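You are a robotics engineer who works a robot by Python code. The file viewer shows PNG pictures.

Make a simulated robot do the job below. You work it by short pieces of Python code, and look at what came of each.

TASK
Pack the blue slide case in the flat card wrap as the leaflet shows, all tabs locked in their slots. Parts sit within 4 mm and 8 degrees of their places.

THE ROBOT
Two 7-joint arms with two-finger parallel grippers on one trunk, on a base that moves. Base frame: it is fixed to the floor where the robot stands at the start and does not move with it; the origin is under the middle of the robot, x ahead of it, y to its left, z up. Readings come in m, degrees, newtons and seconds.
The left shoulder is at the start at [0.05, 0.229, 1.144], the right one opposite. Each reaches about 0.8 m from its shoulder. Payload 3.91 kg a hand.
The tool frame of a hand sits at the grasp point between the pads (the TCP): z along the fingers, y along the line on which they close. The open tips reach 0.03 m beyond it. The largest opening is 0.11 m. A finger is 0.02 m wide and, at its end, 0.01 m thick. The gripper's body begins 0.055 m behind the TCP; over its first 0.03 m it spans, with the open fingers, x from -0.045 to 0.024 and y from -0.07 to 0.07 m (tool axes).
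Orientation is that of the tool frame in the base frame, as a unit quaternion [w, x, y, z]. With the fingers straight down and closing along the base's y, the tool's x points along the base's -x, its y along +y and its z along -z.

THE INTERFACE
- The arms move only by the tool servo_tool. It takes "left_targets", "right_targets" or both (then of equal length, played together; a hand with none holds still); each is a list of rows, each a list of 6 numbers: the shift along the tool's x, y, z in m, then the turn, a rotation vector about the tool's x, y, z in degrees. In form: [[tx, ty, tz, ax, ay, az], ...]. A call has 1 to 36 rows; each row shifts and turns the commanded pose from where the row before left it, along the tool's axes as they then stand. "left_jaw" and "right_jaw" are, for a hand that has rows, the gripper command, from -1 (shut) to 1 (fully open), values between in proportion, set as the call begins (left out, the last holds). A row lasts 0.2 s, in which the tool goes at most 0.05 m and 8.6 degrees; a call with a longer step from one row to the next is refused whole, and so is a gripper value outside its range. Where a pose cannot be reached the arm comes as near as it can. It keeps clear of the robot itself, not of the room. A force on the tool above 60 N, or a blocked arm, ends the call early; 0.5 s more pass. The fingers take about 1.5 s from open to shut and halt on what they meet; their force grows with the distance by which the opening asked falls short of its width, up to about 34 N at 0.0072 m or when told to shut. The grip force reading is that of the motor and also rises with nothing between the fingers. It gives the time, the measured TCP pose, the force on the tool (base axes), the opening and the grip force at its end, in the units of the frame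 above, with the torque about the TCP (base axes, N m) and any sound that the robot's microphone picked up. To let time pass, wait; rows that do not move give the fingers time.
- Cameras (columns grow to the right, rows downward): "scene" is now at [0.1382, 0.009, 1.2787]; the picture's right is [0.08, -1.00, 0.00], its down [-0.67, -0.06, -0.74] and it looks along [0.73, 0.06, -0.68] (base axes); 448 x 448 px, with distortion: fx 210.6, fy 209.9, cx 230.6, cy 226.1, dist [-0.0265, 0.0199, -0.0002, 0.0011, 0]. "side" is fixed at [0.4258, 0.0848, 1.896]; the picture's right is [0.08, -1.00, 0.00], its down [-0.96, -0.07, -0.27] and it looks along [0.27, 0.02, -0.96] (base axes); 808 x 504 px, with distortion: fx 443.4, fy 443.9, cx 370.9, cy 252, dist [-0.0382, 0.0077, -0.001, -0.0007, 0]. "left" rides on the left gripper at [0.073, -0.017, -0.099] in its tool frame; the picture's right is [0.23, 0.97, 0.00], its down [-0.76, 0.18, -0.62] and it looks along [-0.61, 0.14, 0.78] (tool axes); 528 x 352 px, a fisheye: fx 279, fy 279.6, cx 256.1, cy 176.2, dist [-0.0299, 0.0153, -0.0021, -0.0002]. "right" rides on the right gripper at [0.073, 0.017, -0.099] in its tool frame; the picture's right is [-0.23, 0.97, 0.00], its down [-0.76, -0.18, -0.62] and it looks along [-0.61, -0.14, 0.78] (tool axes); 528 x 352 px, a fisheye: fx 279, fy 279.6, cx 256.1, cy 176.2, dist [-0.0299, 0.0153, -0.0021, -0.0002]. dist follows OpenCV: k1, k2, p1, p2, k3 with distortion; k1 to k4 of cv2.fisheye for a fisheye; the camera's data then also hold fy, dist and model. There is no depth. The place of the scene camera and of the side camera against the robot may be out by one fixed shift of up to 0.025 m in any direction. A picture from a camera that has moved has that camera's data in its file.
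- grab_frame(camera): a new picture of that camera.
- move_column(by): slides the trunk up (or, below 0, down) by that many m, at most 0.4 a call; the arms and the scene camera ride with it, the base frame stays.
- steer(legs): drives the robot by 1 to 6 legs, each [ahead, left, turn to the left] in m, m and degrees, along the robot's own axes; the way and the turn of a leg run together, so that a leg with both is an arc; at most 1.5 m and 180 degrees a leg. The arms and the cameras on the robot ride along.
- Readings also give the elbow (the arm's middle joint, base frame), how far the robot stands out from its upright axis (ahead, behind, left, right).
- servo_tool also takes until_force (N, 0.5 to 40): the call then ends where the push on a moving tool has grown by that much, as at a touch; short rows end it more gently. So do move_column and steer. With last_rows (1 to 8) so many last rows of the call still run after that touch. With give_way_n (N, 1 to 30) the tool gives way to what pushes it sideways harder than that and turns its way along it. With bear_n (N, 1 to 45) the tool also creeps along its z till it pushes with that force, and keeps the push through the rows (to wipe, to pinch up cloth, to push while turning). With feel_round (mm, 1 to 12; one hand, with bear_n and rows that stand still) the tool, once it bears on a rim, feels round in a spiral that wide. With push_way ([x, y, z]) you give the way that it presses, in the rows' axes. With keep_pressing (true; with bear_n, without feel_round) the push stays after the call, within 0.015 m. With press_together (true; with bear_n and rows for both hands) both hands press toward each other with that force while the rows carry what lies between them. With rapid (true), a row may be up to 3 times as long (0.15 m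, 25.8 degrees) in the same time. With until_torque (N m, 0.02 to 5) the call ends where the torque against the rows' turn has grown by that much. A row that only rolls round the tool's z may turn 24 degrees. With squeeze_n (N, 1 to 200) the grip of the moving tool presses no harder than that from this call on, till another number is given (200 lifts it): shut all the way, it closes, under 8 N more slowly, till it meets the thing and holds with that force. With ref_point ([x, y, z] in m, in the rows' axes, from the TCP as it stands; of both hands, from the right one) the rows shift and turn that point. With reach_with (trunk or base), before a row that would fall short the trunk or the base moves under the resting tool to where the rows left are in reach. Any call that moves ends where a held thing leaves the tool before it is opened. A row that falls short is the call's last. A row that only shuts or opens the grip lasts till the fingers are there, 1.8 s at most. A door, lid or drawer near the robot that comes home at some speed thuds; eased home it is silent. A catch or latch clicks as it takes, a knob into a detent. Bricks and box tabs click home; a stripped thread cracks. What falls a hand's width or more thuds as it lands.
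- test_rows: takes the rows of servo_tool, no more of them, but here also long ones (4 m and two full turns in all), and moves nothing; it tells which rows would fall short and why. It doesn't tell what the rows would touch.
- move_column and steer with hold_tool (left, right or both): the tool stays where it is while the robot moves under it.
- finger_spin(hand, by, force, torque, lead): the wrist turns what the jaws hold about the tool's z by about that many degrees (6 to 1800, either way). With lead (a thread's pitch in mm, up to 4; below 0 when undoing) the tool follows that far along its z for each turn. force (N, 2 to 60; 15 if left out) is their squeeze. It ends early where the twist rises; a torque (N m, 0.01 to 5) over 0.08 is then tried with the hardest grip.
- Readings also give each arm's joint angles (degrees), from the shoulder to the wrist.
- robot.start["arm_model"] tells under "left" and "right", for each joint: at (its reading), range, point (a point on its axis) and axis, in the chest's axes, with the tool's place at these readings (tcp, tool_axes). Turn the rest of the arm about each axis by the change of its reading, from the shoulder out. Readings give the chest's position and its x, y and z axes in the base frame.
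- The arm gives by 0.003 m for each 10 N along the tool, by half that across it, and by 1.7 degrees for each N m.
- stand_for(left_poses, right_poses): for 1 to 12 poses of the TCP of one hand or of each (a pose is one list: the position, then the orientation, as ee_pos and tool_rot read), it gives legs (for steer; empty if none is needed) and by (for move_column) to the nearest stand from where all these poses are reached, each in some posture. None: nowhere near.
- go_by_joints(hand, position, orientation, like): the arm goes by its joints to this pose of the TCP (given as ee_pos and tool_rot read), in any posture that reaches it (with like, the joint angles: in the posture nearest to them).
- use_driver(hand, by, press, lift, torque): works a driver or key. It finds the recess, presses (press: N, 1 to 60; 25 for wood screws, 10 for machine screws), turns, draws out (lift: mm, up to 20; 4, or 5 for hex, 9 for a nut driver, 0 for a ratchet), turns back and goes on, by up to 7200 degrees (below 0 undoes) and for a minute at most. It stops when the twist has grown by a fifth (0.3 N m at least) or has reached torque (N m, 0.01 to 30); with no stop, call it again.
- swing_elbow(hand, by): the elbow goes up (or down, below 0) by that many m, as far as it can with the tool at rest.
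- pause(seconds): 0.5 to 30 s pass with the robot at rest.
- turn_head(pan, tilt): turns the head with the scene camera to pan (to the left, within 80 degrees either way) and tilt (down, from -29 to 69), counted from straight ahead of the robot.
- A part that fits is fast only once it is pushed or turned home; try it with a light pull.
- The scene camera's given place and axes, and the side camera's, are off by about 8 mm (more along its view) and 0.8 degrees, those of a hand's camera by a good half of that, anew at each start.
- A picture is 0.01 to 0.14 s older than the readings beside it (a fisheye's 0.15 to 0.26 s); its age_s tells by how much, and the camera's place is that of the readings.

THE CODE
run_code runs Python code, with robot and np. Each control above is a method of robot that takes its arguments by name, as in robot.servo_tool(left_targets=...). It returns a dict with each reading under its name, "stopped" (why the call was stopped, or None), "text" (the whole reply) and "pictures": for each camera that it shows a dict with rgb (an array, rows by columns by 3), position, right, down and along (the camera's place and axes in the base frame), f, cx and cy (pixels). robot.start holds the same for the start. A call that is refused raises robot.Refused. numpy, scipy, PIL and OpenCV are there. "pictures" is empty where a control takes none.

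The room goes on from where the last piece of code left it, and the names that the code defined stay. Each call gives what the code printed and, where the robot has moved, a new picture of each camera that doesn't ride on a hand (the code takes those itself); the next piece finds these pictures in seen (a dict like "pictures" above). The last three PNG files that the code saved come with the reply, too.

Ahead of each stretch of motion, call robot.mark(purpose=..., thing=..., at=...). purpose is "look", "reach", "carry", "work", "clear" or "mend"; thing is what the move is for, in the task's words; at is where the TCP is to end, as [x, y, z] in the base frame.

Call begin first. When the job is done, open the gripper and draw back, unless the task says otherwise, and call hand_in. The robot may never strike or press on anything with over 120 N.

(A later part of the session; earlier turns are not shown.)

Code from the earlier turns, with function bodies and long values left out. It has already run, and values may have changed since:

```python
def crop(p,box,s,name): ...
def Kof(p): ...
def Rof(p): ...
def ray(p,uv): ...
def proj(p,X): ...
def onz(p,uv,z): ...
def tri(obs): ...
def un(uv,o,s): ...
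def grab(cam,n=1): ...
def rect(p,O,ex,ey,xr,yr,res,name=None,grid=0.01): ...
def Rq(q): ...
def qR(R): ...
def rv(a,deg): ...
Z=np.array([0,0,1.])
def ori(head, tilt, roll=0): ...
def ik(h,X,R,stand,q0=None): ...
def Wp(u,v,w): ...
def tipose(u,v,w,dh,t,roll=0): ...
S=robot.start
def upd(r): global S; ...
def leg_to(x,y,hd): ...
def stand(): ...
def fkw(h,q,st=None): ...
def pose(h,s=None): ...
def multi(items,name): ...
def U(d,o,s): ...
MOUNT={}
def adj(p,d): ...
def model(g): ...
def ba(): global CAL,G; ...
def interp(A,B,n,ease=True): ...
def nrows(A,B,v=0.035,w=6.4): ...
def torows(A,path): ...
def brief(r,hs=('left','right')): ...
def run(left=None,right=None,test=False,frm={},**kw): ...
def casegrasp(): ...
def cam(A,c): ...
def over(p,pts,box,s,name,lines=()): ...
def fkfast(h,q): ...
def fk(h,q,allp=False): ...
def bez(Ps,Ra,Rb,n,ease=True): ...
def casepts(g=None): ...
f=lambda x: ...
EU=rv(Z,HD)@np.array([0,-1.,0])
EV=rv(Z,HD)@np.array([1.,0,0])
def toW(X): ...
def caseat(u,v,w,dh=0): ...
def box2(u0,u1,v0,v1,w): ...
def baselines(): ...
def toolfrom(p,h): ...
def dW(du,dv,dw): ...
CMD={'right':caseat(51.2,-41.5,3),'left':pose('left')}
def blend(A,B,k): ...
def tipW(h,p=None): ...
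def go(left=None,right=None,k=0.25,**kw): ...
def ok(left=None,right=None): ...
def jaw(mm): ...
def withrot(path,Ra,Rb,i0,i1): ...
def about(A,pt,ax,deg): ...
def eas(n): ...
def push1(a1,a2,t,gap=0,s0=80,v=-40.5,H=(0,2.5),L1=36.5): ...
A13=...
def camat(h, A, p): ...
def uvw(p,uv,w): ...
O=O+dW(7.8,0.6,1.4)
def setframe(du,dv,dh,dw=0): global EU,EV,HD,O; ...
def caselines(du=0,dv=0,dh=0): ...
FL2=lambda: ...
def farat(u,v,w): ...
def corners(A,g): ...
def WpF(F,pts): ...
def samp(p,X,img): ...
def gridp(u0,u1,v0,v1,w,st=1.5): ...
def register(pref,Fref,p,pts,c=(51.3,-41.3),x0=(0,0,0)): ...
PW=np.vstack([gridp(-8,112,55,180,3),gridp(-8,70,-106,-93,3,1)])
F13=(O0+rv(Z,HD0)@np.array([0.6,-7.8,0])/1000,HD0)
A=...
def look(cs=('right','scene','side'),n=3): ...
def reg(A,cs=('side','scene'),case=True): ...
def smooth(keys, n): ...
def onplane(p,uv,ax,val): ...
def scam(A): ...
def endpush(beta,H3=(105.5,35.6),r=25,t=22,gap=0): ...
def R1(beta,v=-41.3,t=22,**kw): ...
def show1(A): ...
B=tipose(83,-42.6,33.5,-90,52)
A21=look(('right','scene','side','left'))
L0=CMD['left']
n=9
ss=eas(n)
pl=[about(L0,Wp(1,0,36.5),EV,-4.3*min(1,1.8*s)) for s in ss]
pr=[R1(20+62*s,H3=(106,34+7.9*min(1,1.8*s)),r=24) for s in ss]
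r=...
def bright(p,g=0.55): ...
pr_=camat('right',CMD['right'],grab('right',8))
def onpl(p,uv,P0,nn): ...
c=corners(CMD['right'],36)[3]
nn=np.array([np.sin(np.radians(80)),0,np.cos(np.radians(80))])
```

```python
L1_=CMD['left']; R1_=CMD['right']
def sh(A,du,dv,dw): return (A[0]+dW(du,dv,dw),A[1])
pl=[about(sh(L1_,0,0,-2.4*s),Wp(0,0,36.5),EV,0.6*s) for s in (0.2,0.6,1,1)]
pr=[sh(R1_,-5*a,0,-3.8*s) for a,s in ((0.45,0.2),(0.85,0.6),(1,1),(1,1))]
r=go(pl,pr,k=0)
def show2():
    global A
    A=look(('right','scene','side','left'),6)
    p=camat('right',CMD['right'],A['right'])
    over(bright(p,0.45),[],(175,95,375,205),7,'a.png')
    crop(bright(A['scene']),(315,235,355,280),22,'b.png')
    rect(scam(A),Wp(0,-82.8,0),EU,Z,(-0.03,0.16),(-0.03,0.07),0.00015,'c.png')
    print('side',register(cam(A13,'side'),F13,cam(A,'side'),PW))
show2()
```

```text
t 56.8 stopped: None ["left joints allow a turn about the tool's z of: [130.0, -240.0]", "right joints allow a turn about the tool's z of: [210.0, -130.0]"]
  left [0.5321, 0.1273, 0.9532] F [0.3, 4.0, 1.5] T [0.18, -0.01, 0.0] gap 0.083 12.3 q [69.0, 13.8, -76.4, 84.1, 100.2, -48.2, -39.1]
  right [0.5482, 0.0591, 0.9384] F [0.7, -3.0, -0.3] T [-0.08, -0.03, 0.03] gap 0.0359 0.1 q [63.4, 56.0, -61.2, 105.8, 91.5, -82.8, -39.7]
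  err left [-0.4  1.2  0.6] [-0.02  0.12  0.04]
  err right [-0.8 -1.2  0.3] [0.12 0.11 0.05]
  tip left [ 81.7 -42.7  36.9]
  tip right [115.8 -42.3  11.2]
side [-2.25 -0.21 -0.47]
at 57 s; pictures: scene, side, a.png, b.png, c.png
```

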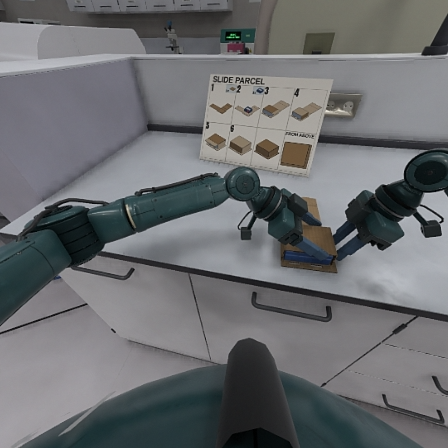

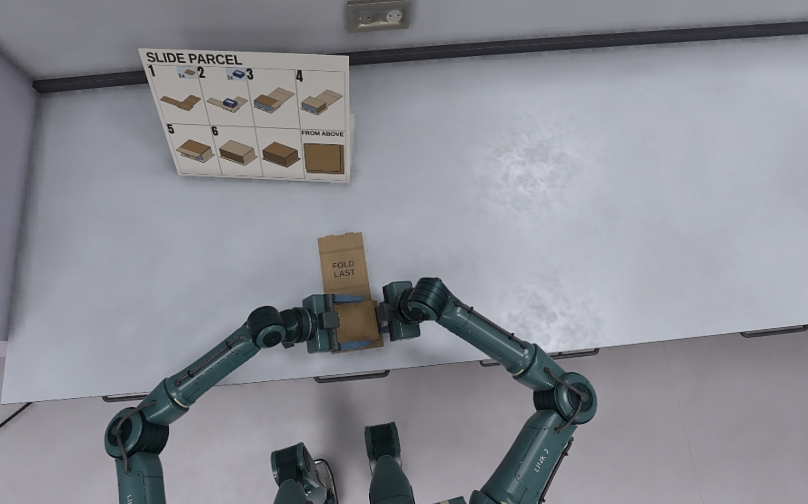

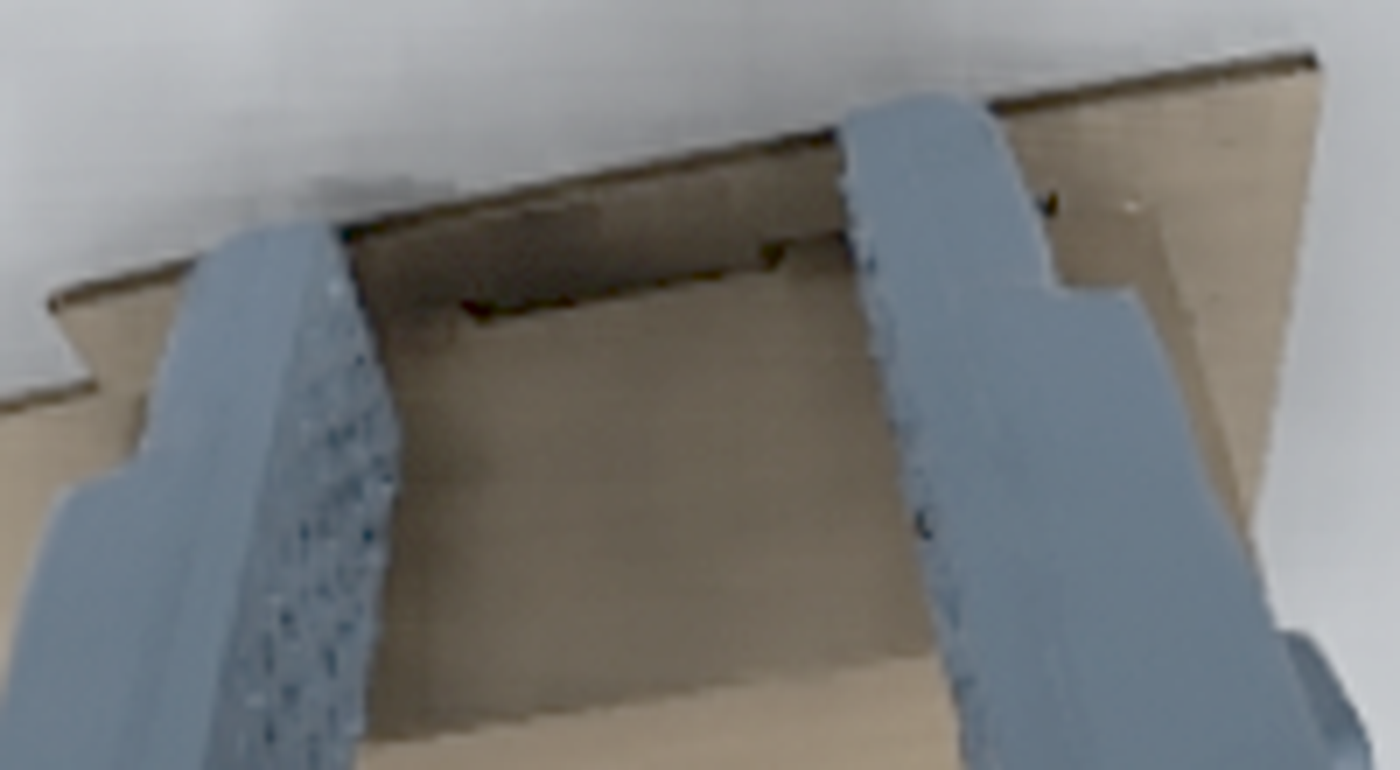

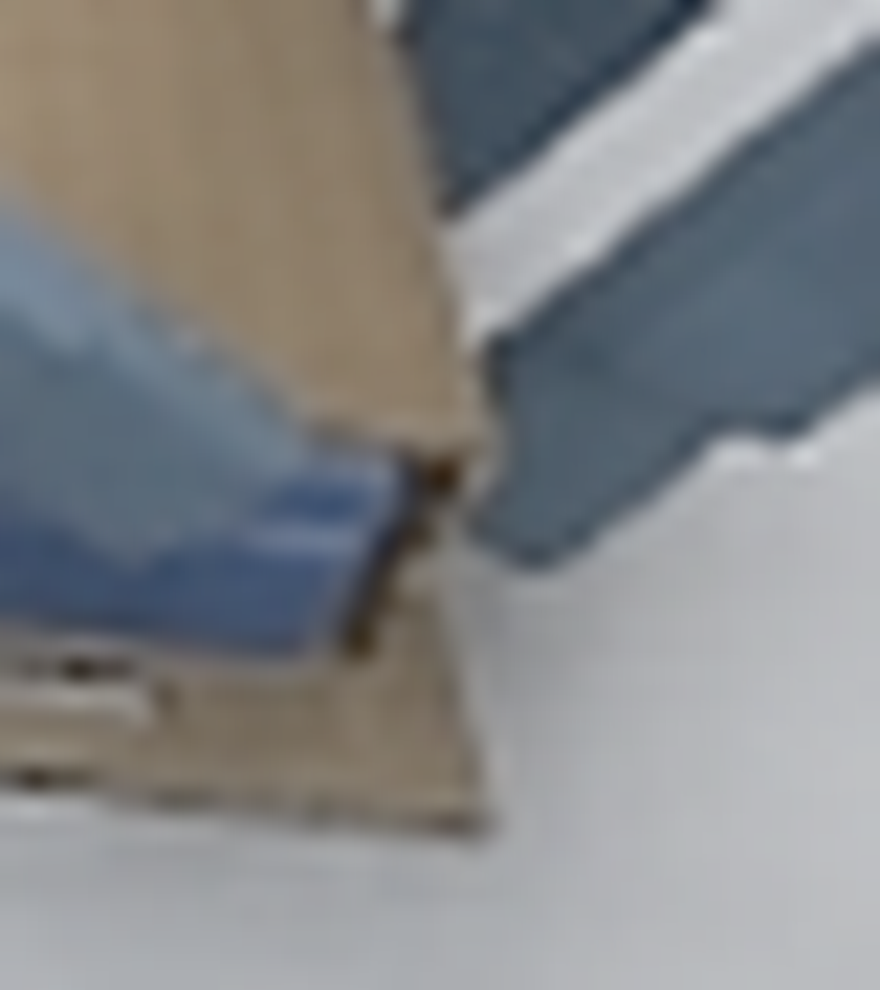

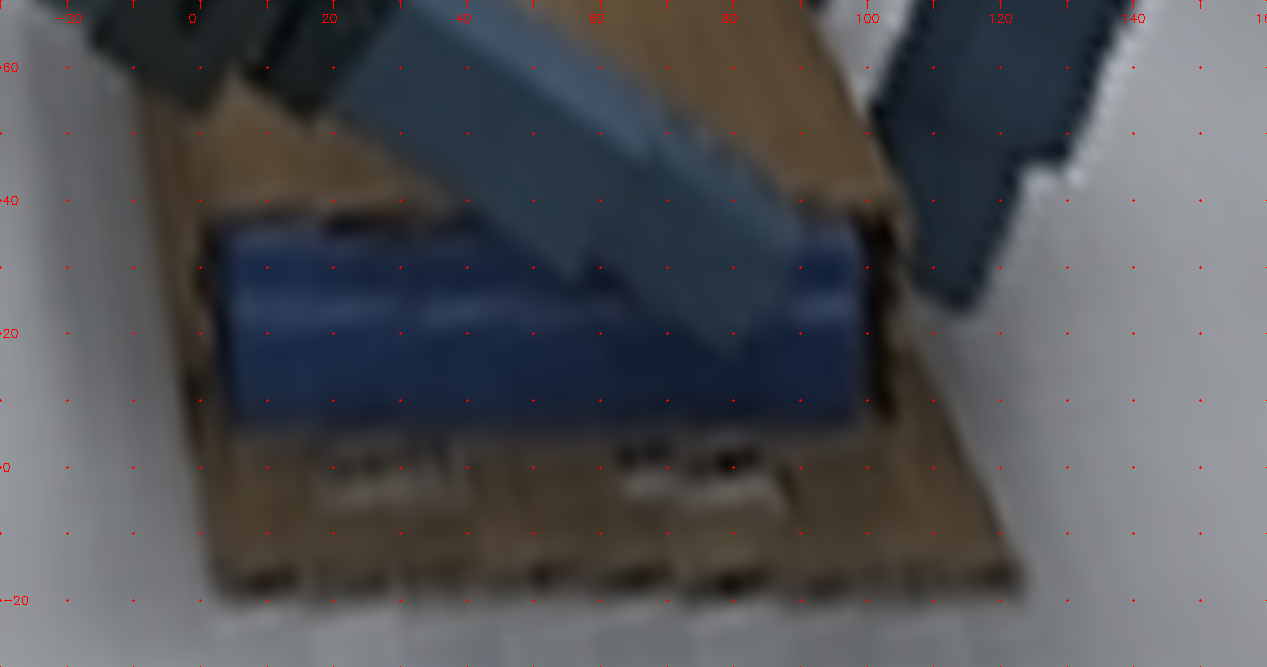

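```python
L1_=CMD['left']; R1_=CMD['right']
pl=[about(L1_,Wp(0,0,36.5),EV,2.1*s) for s in (0,0.3,0.65,1,1,1)]
pr=[sh(R1_,-0.9,0,-3*s) for s in (0,0.3,0.65,1,1,1)]
r=go(pl,pr,k=0)
show2()
```

```text
t 58.1 stopped: None ["left joints allow a turn about the tool's z of: [130.0, -240.0]", "right joints allow a turn about the tool's z of: [210.0, -130.0]", 'heard: click, click']
  left [0.5332, 0.1275, 0.9523] F [-1.4, 2.6, 4.2] T [-0.16, -0.05, -0.04] gap 0.083 11.9 q [69.8, 13.2, -77.0, 83.6, 99.5, -49.0, -38.0]
  right [0.547, 0.0613, 0.935] F [1.1, -4.2, -0.3] T [-0.11, -0.01, -0.01] gap 0.0359 0.1 q [63.0, 55.8, -61.4, 105.8, 91.1, -82.4, -39.6]
  err left [0.6 2.  1.8] [ 0.12 -0.41  0.15]
  err right [-1.8  0.1 -0.1] [0.12 0.11 0.05]
  tip left [ 81.2 -41.7  35.4]
  tip right [113.4 -43.    7.8]
side [-2.49 -0.11 -0.45]
at 58 s; pictures: scene, side, a.png, b.png, c.png
```

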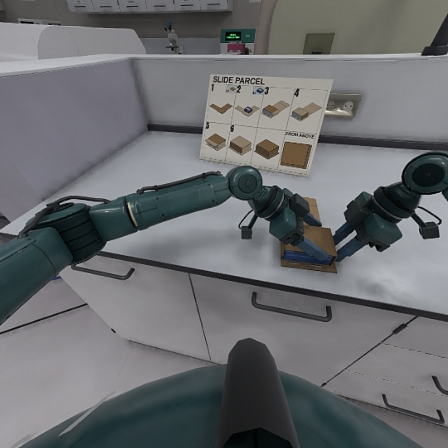

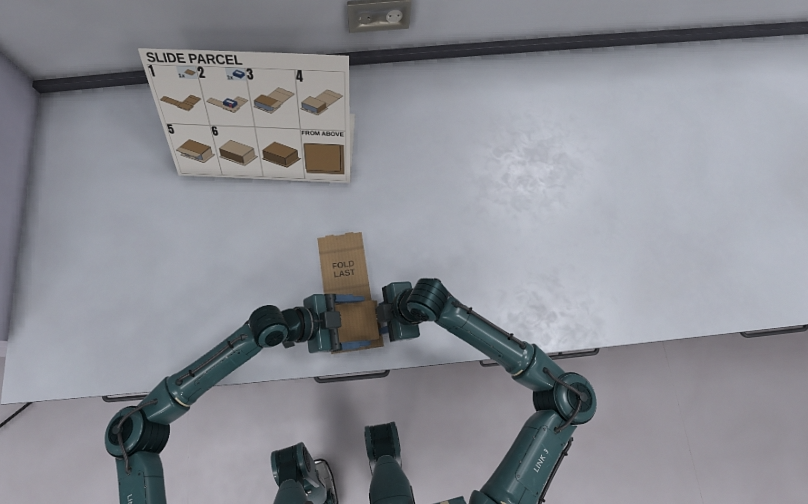

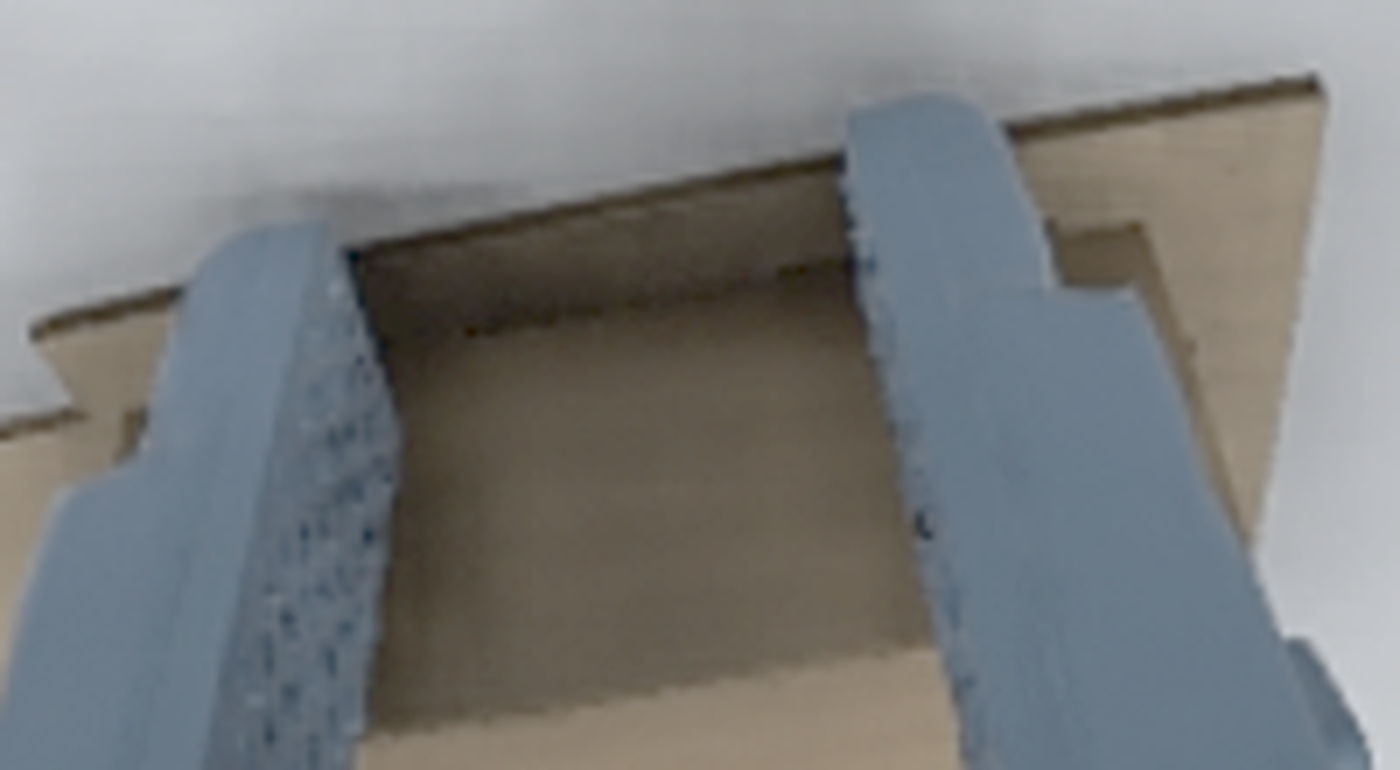

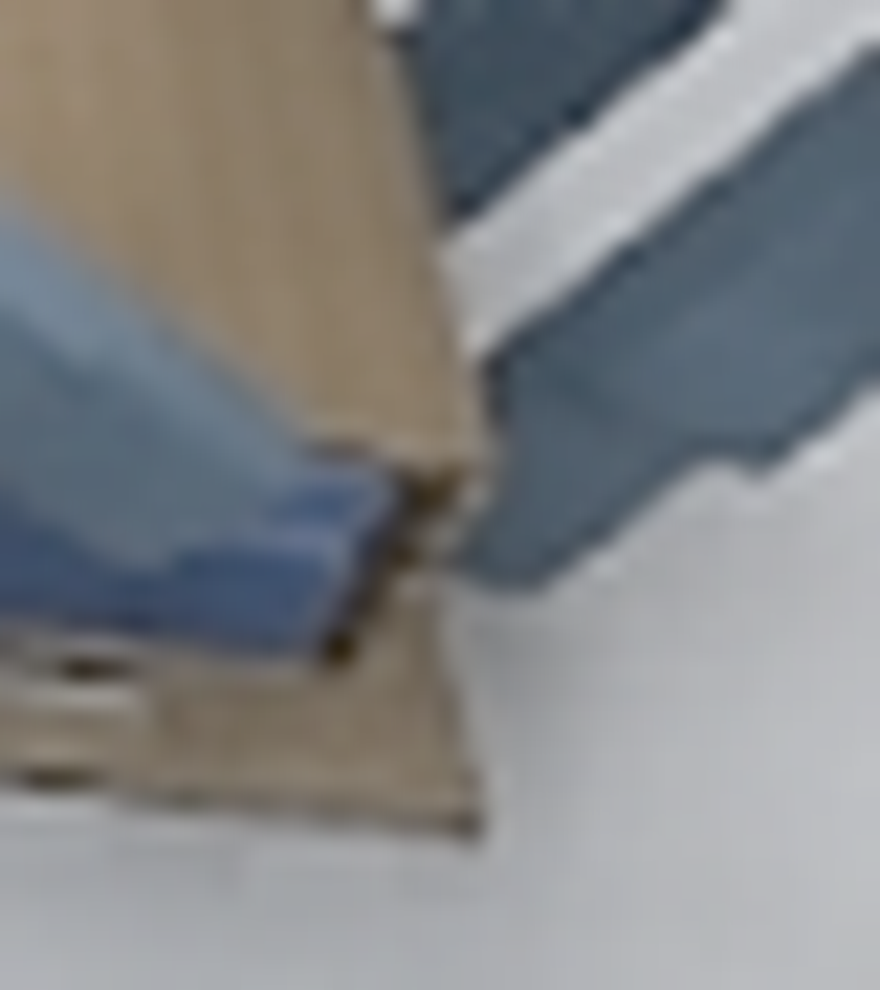

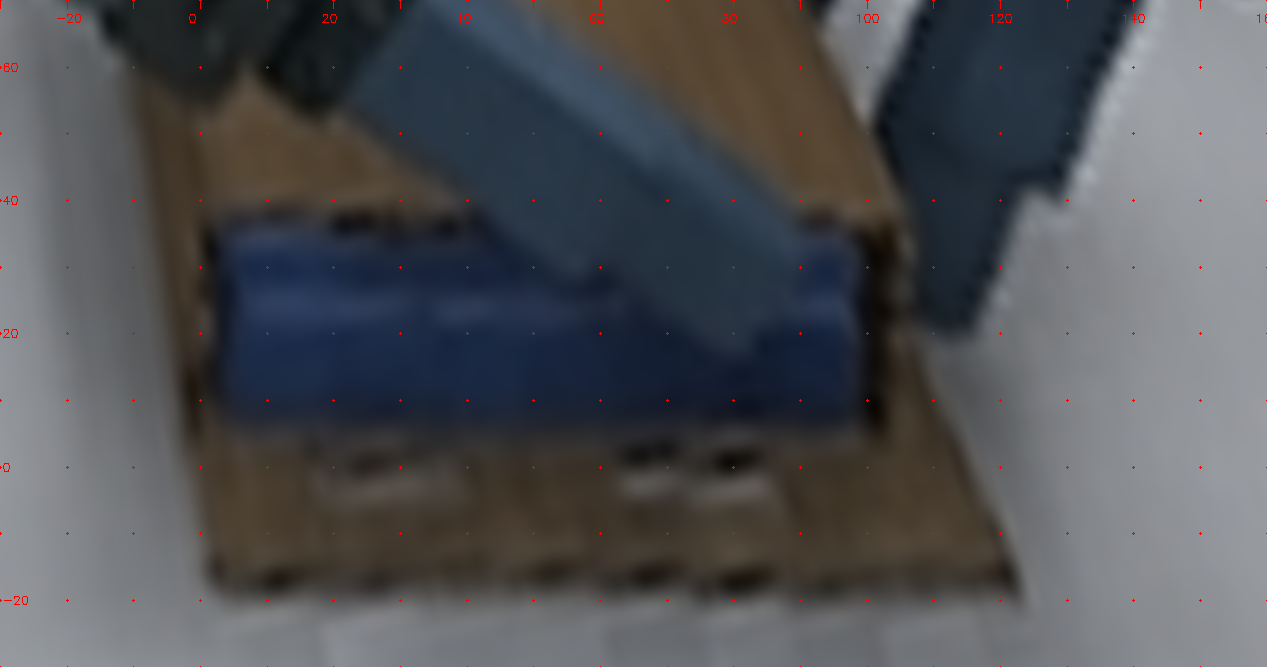

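```python
L1_=CMD['left']; R1_=CMD['right']
robot.mark(purpose='clear',thing='first flap of the card wrap',at=sh(R1_,28,10,38)[0].tolist())
r=go([sh(L1_,0,0,0.8)],[sh(R1_,5,0,1)],k=0)
r=go(left=[CMD['left']],left_jaw=jaw(94),squeeze_n=200,k=0)
pl=interp(CMD['left'],sh(L1_,-38,0,26),4); pr=interp(CMD['right'],sh(R1_,28,10,38),4)
r=go(pl,pr,right_jaw=1)
A23=look(('right','scene','side','left'),5)
a=register(cam(A13,'side'),F13,cam(A23,'side'),PW); print(a)
over(bright(cam(A23,'right'),0.7),[],(120,40,400,220),5,'a.png')
over(cam(A23,'left'),[],(0,0,528,352),2.5,'b.png',FL2())
rect(scam(A23),Wp(0,-82.8,0),EU,Z,(-0.03,0.16),(-0.03,0.11),0.00015,'c.png')
pc=adj(MOUNT['right'],CAL['right'])
for q in [(783,360),(862,362),(900,467),(948,470),(1070,770)]:
    o,d=ray(pc,un(q,(100,20),4)); print(((o+d*(0.0098-o[0])/d[0])*1000).round(1))
```

```text
t 58.9 stopped: None ["left joints allow a turn about the tool's z of: [130.0, -240.0]", "right joints allow a turn about the tool's z of: [210.0, -130.0]"]
  left [0.5332, 0.1273, 0.9522] F [1.2, 1.5, 4.1] T [-0.11, -0.01, -0.04] gap 0.083 11.9 q [69.8, 13.2, -77.1, 83.8, 99.3, -48.9, -37.8]
  right [0.5478, 0.0563, 0.9354] F [0.9, -0.1, 0.3] T [0.03, 0.02, -0.02] gap 0.0359 0.1 q [62.7, 56.6, -61.1, 105.8, 91.5, -82.3, -40.4]
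  err left [0.6 1.8 0.9] [-0.02 -0.43  0.22]
  err right [-2.1 -0.  -0.7] [ 0.14 -0.22 -0.04]
  tip left [ 81.4 -41.6  35.3]
  tip right [118.3 -43.3   8.3]
t 59.8 stopped: None ["left joints allow a turn about the tool's z of: [130.0, -240.0]"]
  left [0.533, 0.1273, 0.952] F [-0.5, 0.0, 0.4] T [-0.01, -0.02, -0.01] gap 0.0941 0.0 q [69.8, 13.2, -77.0, 83.8, 99.3, -48.9, -37.8]
  err left [0.4 1.8 0.7] [-0.09 -0.42  0.08]
  tip left [ 81.4 -41.8  35.1]
t 61.2 stopped: None ["left joints allow a turn about the tool's z of: [130.0, -240.0]", "right joints allow a turn about the tool's z of: [210.0, -120.0]"]
  left [0.5242, 0.1622, 0.9759] F [-0.4, 0.3, 1.1] T [-0.02, -0.02, 0.0] gap 0.0941 0.0 q [71.1, 19.0, -74.5, 88.7, 101.3, -52.5, -37.4]
  right [0.5647, 0.0353, 0.9717] F [0.5, 0.7, 0.3] T [0.0, 0.02, 0.05] gap 0.1098 0.0 q [66.3, 58.1, -58.3, 103.0, 95.6, -87.5, -43.2]
  err left [ 0.1 -0.3 -0.6] [0.13 0.07 0.09]
  err right [-0.1 -0.9 -1.4] [ 0.14 -0.22 -0.04]
  tip left [ 45.3 -42.7  58.8]
  tip right [142.5 -31.5  44.6]
[-1.49 -0.03 -0.09]
[ 9.8 18.7 30.4]
[ 9.8 27.8 26.3]
[ 9.8 27.4  2.4]
[ 9.8 31.9  0.4]
[  9.8  31.9 -40.1]
at 61 s; pictures: scene, side, a.png, b.png, c.png
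```

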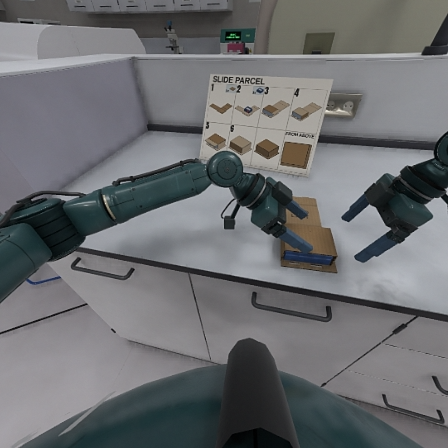

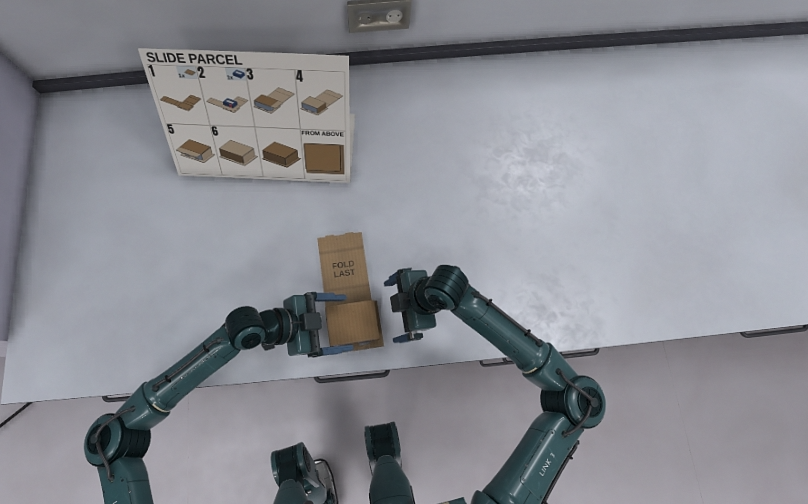

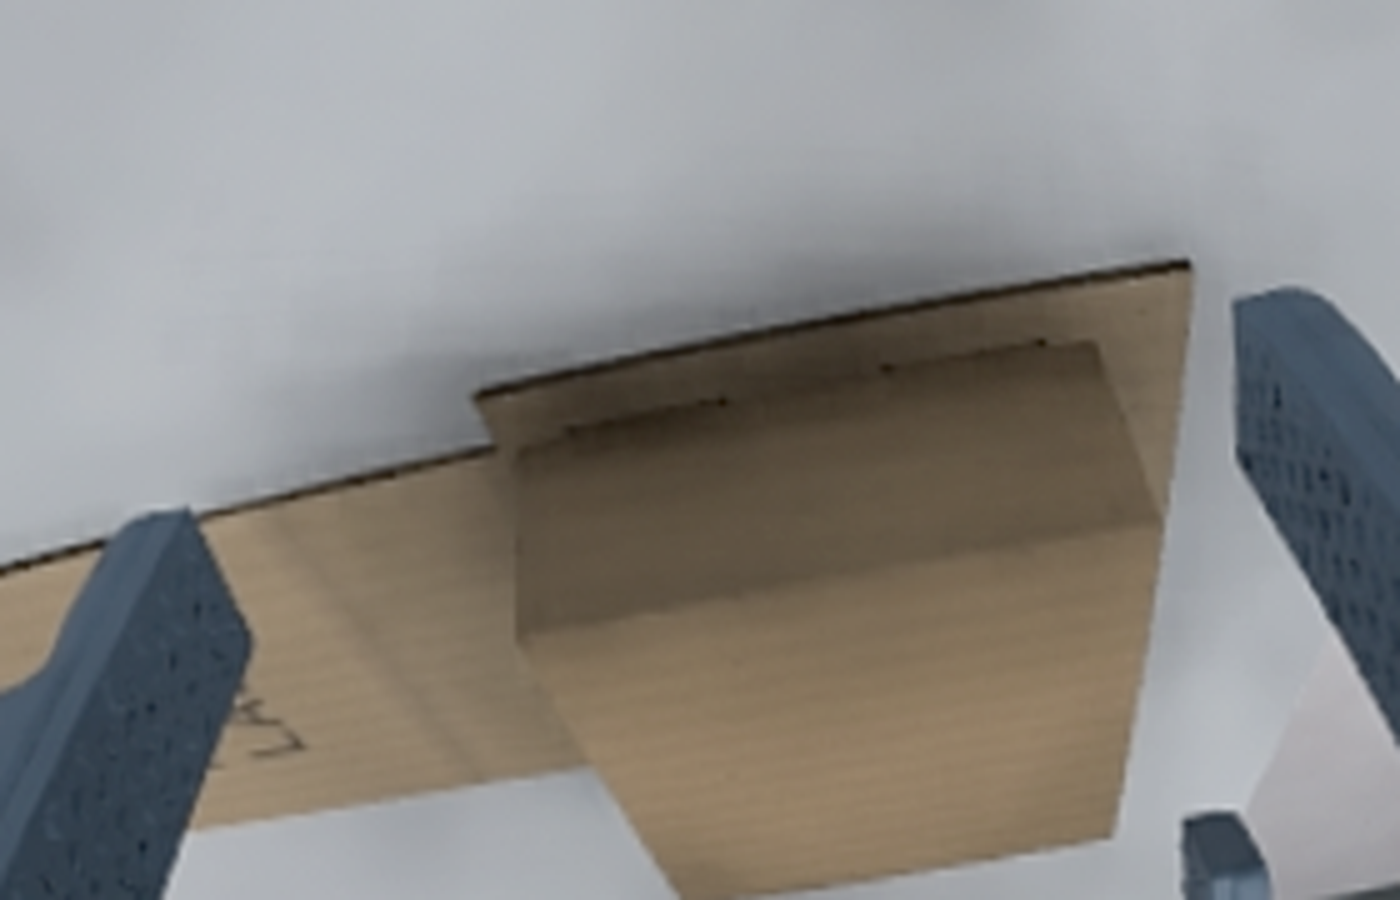

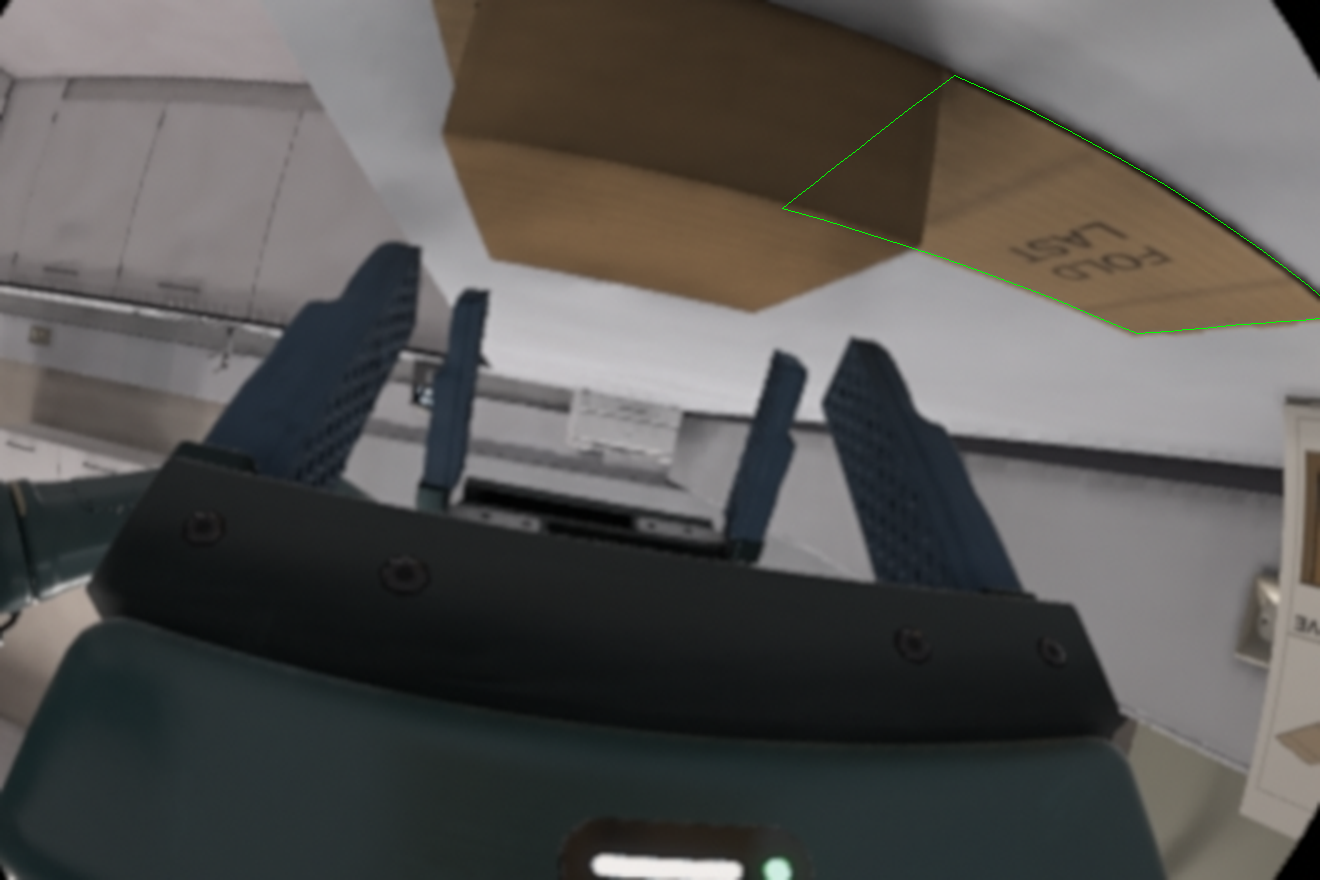

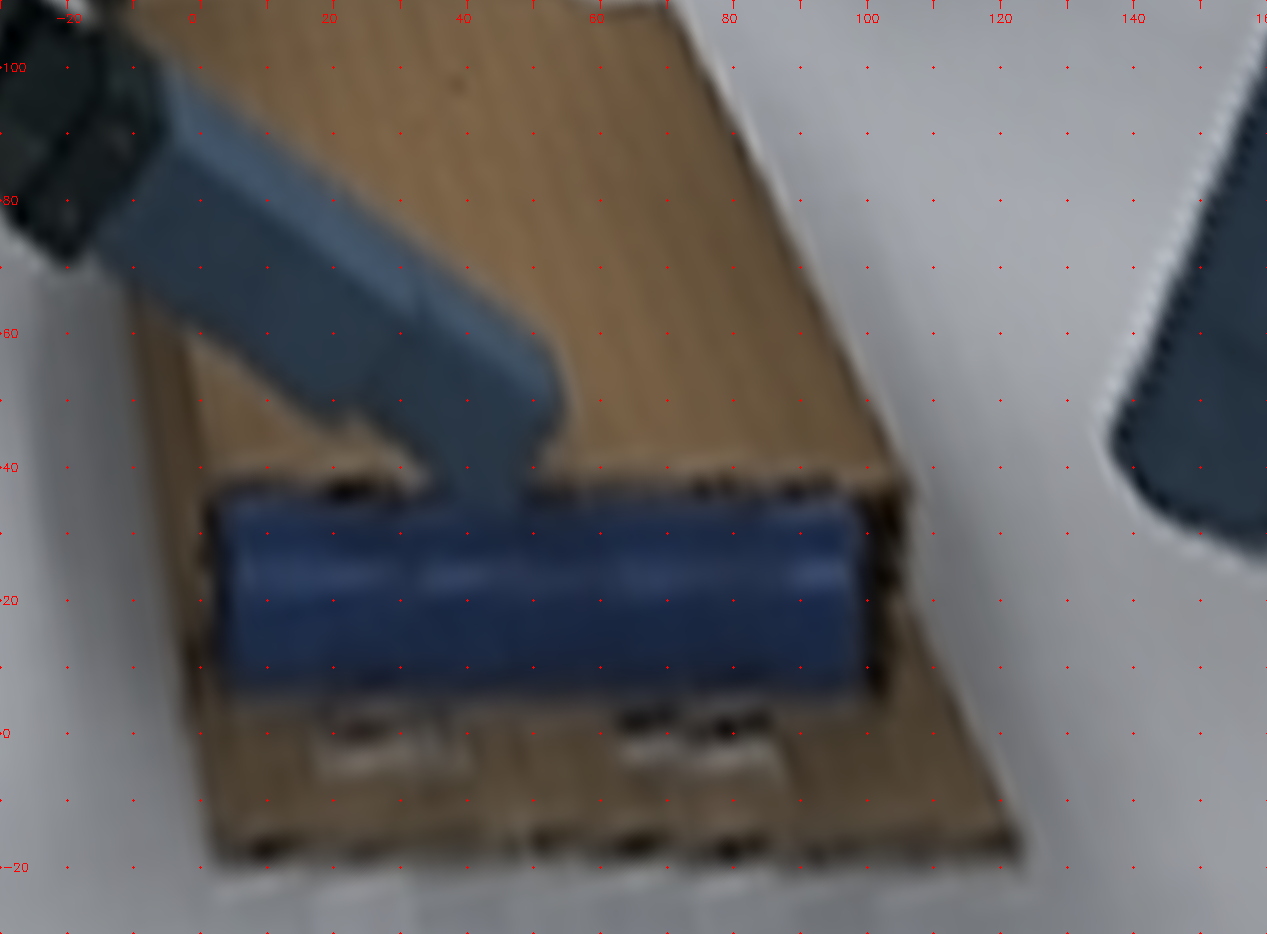

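```python
def shiftframe(a,c=(51.3,-41.3)):
    d=np.array(c)+a[:2]-rv(Z,a[2])[:2,:2]@c; setframe(d[0],d[1],a[2])
shiftframe(a)
for p in [(32,115,62,-90,62),(32,125,55,-90,62),(32,135,50,-90,62),(-45,120,60,-90,62),(-45,105,60,-90,62)]:
    print(p,ik('left',*tipose(*p),stand(),S['left_joint angles']))
for p in [(52,100,0,0,0),(52,-89,11,0,52),(52,-100,15,0,22),(52,-145,50,0,22),(52,-135,20,0,40)]:
    print(p,ik('right',*tipose(*p),stand(),S['right_joint angles']))
X,R=CMD['right']; B=tipose(52,100,9,0,0)
pr=withrot(bez([X,X+dW(0,60,35),B[0]+dW(5,0,55),B[0]],R,B[1],15),R,B[1],0,14)
BL=tipose(-45,105,62,-90,62); X,R=CMD['left']
pl=bez([X,X+dW(-80,10,8),BL[0]],R,BL[1],10); pl+=[pl[-1]]*5
print(np.array([np.r_[tipW('left',a_),tipW('right',b_)] for a_,b_ in zip(pl,pr)]))
ok(pl,pr)
```

```text
(32, 115, 62, -90, 62) (array([ 80.8704, -11.9603, -67.5217,   7.6259, 127.2258, -74.7689, -88.4714]), np.float64(0.7215577896469789), np.float64(5.625880707116933))
(32, 125, 55, -90, 62) (array([ 80.219 , -11.9491, -66.212 ,   7.5251, 125.7696, -73.1556, -88.986 ]), np.float64(8.567427545898932), np.float64(5.525103950247963))
(32, 135, 50, -90, 62) (array([ 80.0982, -11.774 , -70.5294,   7.5212, 130.0905, -71.3289, -89.5209]), np.float64(16.26770229773256), np.float64(5.521183983435641))
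(-45, 120, 60, -90, 62) (array([ 78.2276,   0.1508, -63.974 ,  18.8448, 123.8309, -78.1806, -87.2232]), np.float64(0.002638071587042526), np.float64(16.84476011222527))
(-45, 105, 60, -90, 62) (array([ 73.484 ,   6.7952, -60.0595,  35.2584, 118.2904, -74.4799, -79.5223]), np.float64(0.00042293677938121425), np.float64(29.795204486472194))
(52, 100, 0, 0, 0) (array([ 84.9391,  18.685 , -84.4003,  55.7288,  83.7976, -90.5716,  41.7772]), np.float64(4.463511683062616e-05), np.float64(24.428445429073065))
(52, -89, 11, 0, 52) (array([  26.4656,   30.3703,  -55.6418,  140.7935,   -7.77  , -105.6499,   62.0908]), np.float64(0.004199038195746219), np.float64(3.2065110002541815))
(52, -100, 15, 0, 22) (array([ 84.8375,  41.7902, -90.0614, 130.5399,  62.8354, -91.2575,  93.5458]), np.float64(0.00036346087372551633), np.float64(13.460076459016193))
(52, -145, 50, 0, 22) (array([ 97.0241,  40.8402, -94.2688, 138.958 ,  72.3064, -91.24  , 103.2759]), np.float64(0.0005942346145098914), np.float64(5.041969505234732))
(52, -135, 20, 0, 40) (array([  87.4369,   35.7195, -102.7352,  144.    ,   41.689 , -100.6571,  113.2995]), np.float64(7.0701692113820505), np.float64(2.842170943040401e-14))
[[ 36.1 -40.6  60.4 143.6 -24.8  48.7]
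 [ 21.1 -35.3  62.  142.7 -15.8  52.7]
 [  4.2 -24.4  63.4 140.1  -4.7  56.6]
 [-11.3  -7.6  64.3 135.5   7.8  60.1]
 [-23.5  13.4  64.6 128.8  21.1  62.4]
 [-32.2  36.1  64.3 120.3  34.6  63.3]
 [-38.1  58.3  63.8 110.5  47.7  62.6]
 [-41.8  78.2  63.1  99.9  60.   60.2]
 [-43.9  94.3  62.5  88.9  71.2  56.2]
 [-45.  105.   62.   78.4  81.   50.4]
 [-45.  105.   62.   68.8  89.   43. ]
 [-45.  105.   62.   61.1  94.8  34.1]
 [-45.  105.   62.   55.8  98.3  24.6]
 [-45.  105.   62.   53.1  99.6  15.7]
 [-45.  105.   62.   52.  100.    9. ]]
every row is in reach
at 61 s; pictures: scene, side
```

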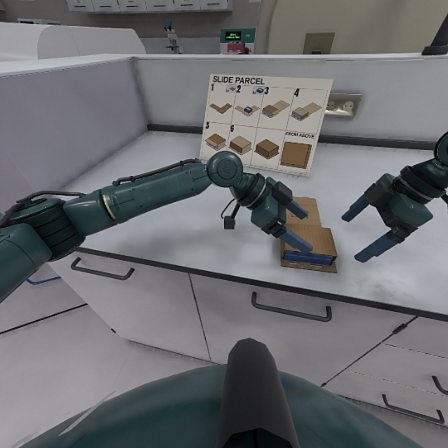

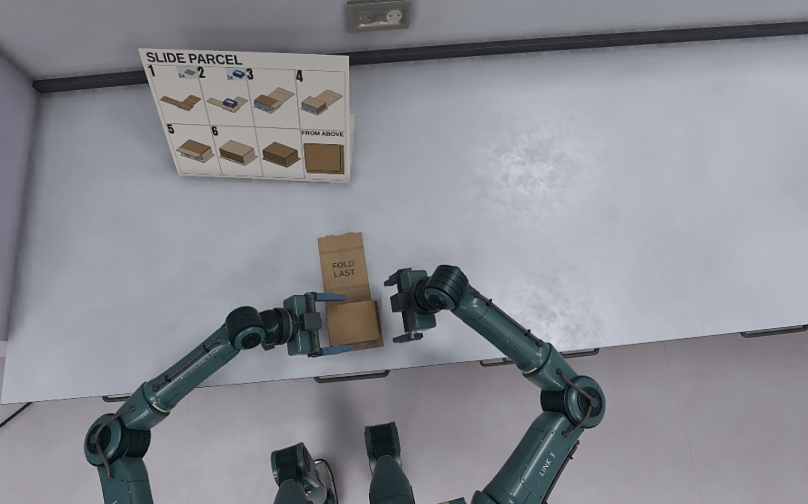

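```python
PR2=[(52,95,0,0,0),(52,68,68,0,45),(52,-100,35,0,48),(52,-89.5,11,0,48),(52,-140,25,0,28),(52,-145,50,0,20),(52,-97,10,0,22)]
PL2=[(32,125,55,-90,62),(32,125,55,-75,62),(32,40,110,-90,62),(40,-60,50,-90,58),(50,-35,42,-90,55)]
s0=stand()
for st in [s0,(s0[0],s0[1],8,s0[3]),(s0[0],s0[1],4,s0[3]),(s0[0]+.01,s0[1]-0.04,8,s0[3]),(s0[0],s0[1],s0[2],1.24)]:
    print(st)
    for h,PP in [('right',PR2),('left',PL2)]:
        out=[]
        for p in PP:
            q,e,m=ik(h,*tipose(*p),st,[80,45,-80,100,70,-85,50] if h=='right' else S['left_joint angles']); out.append((round(e),round(m),round(q[3])))
        print('  ',h,out)
print(robot.test_rows(right_targets=torows(CMD['right'],[tipose(*p) for p in PR2]))['text'])
print(robot.test_rows(left_targets=torows(CMD['left'],[tipose(*p) for p in PL2[1:]]))['text'])
```

```text
(0.0528, 0.1193, 17.9, 1.143)
   right [(0, 25, 58), (0, 30, 111), (0, 1, 143), (0, 4, 140), (0, 3, 141), (0, 6, 138), (0, 14, 130)]
   left [(9, 6, 8), (0, 28, 47), (0, 36, 66), (0, 46, 93), (0, 41, 85)]
(0.0528, 0.1193, 8, 1.143)
   right [(0, 22, 35), (0, 35, 101), (0, 8, 136), (0, 11, 133), (0, 10, 134), (0, 14, 130), (0, 23, 121)]
   left [(0, 36, 43), (0, 45, 65), (0, 51, 80), (0, 40, 104), (0, 47, 97)]
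(0.0528, 0.1193, 4, 1.143)
   right [(0, 8, 16), (0, 37, 97), (0, 11, 133), (0, 14, 130), (0, 14, 130), (0, 18, 126), (0, 25, 118)]
   left [(0, 44, 51), (0, 52, 71), (0, 52, 85), (0, 36, 108), (0, 43, 101)]
(0.0628, 0.07930000000000001, 8, 1.143)
   right [(0, 13, 25), (0, 33, 97), (0, 13, 131), (0, 16, 128), (0, 15, 129), (0, 19, 125), (0, 25, 117)]
   left [(0, 41, 46), (0, 51, 68), (0, 49, 82), (0, 37, 107), (0, 44, 100)]
(0.0528, 0.1193, 17.9, 1.24)
   right [(0, 31, 52), (0, 37, 107), (0, 9, 135), (0, 14, 130), (0, 8, 136), (0, 9, 135), (0, 19, 125)]
   left [(24, 6, 8), (0, 22, 32), (0, 33, 60), (0, 44, 86), (0, 39, 78)]
every row is in reach
every row is in reach
at 61 s; pictures: scene, side
```

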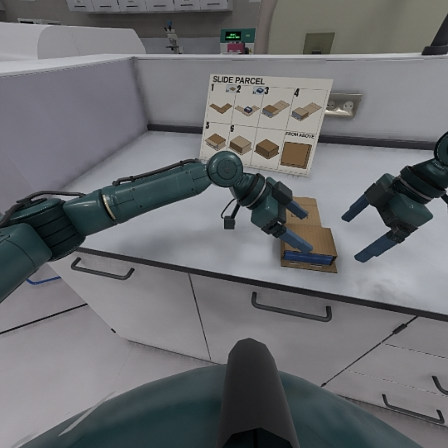

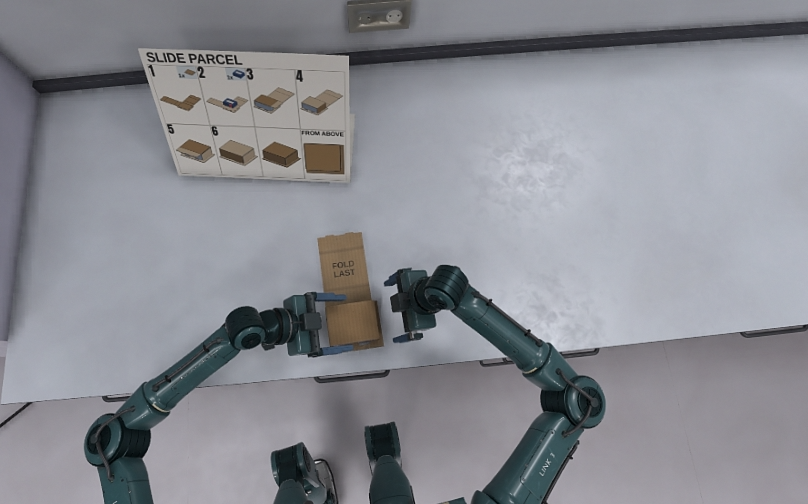

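```python
X,R=CMD['right']; B=tipose(52,95,9,0,0)
pr=withrot(bez([X,X+dW(0,60,35),B[0]+dW(5,0,55),B[0]],R,B[1],15),R,B[1],0,14)
BL=tipose(-45,108,58,-78,62); X,R=CMD['left']
pl=bez([X,X+dW(-80,10,8),BL[0]],R,BL[1],10); pl+=[pl[-1]]*5
if ok(pl,pr):
    robot.mark(purpose='reach',thing='second flap of the card wrap',at=tipose(52,95,0,0,0)[0].tolist())
    r=go(pl,pr,left_jaw=jaw(1))
    A24=look(('right','scene','side','left'),4)
    pr_=camat('right',CMD['right'],A24['right'])
    over(pr_,[],(60,0,460,260),3.3,'a.png',FL2())
    rect(pr_,O+[0,0,.003],EU,EV,(-0.03,0.135),(0.02,0.19),0.00015,'b.png')
    over(camat('left',CMD['left'],A24['left']),[],(0,0,528,352),2.5,'c.png',FL2())
    print(corners(CMD['right'],110))
```

```text
every row is in reach
t 64.7 stopped: None ["left joints allow a turn about the tool's z of: [110.0, -250.0]", "right joints allow a turn about the tool's z of: [130.0, -210.0]"]
  left [0.6448, 0.2864, 0.971] F [-0.4, 0.6, -0.1] T [-0.02, -0.04, -0.01] gap 0.0002 23.6 q [68.7, 15.6, -62.1, 56.2, 112.6, -58.2, -62.3]
  right [0.6633, 0.1647, 0.937] F [-0.2, 0.8, 0.6] T [-0.01, 0.03, -0.01] gap 0.1098 0.2 q [79.2, 18.7, -71.0, 59.0, 72.9, -98.0, 42.4]
  err left [ 0.   0.7 -0.4] [ 0.2   0.18 -0.08]
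  err right [-1.6  0.5 -1.3] [ 0.33  0.15 -0.09]
  tip left [-45.7 108.1  57.5]
  tip right [51.4 93.5  7.7]
[[116.8  85.    8.8]
 [116.8 104.2   8.8]
 [106.8  85.    8.8]
 [106.8 104.2   8.7]
 [ -3.2  85.    8.6]
 [ -3.2 104.2   8.6]
 [-13.2  85.    8.6]
 [-13.2 104.2   8.6]]
at 65 s; pictures: scene, side, a.png, b.png, c.png
```

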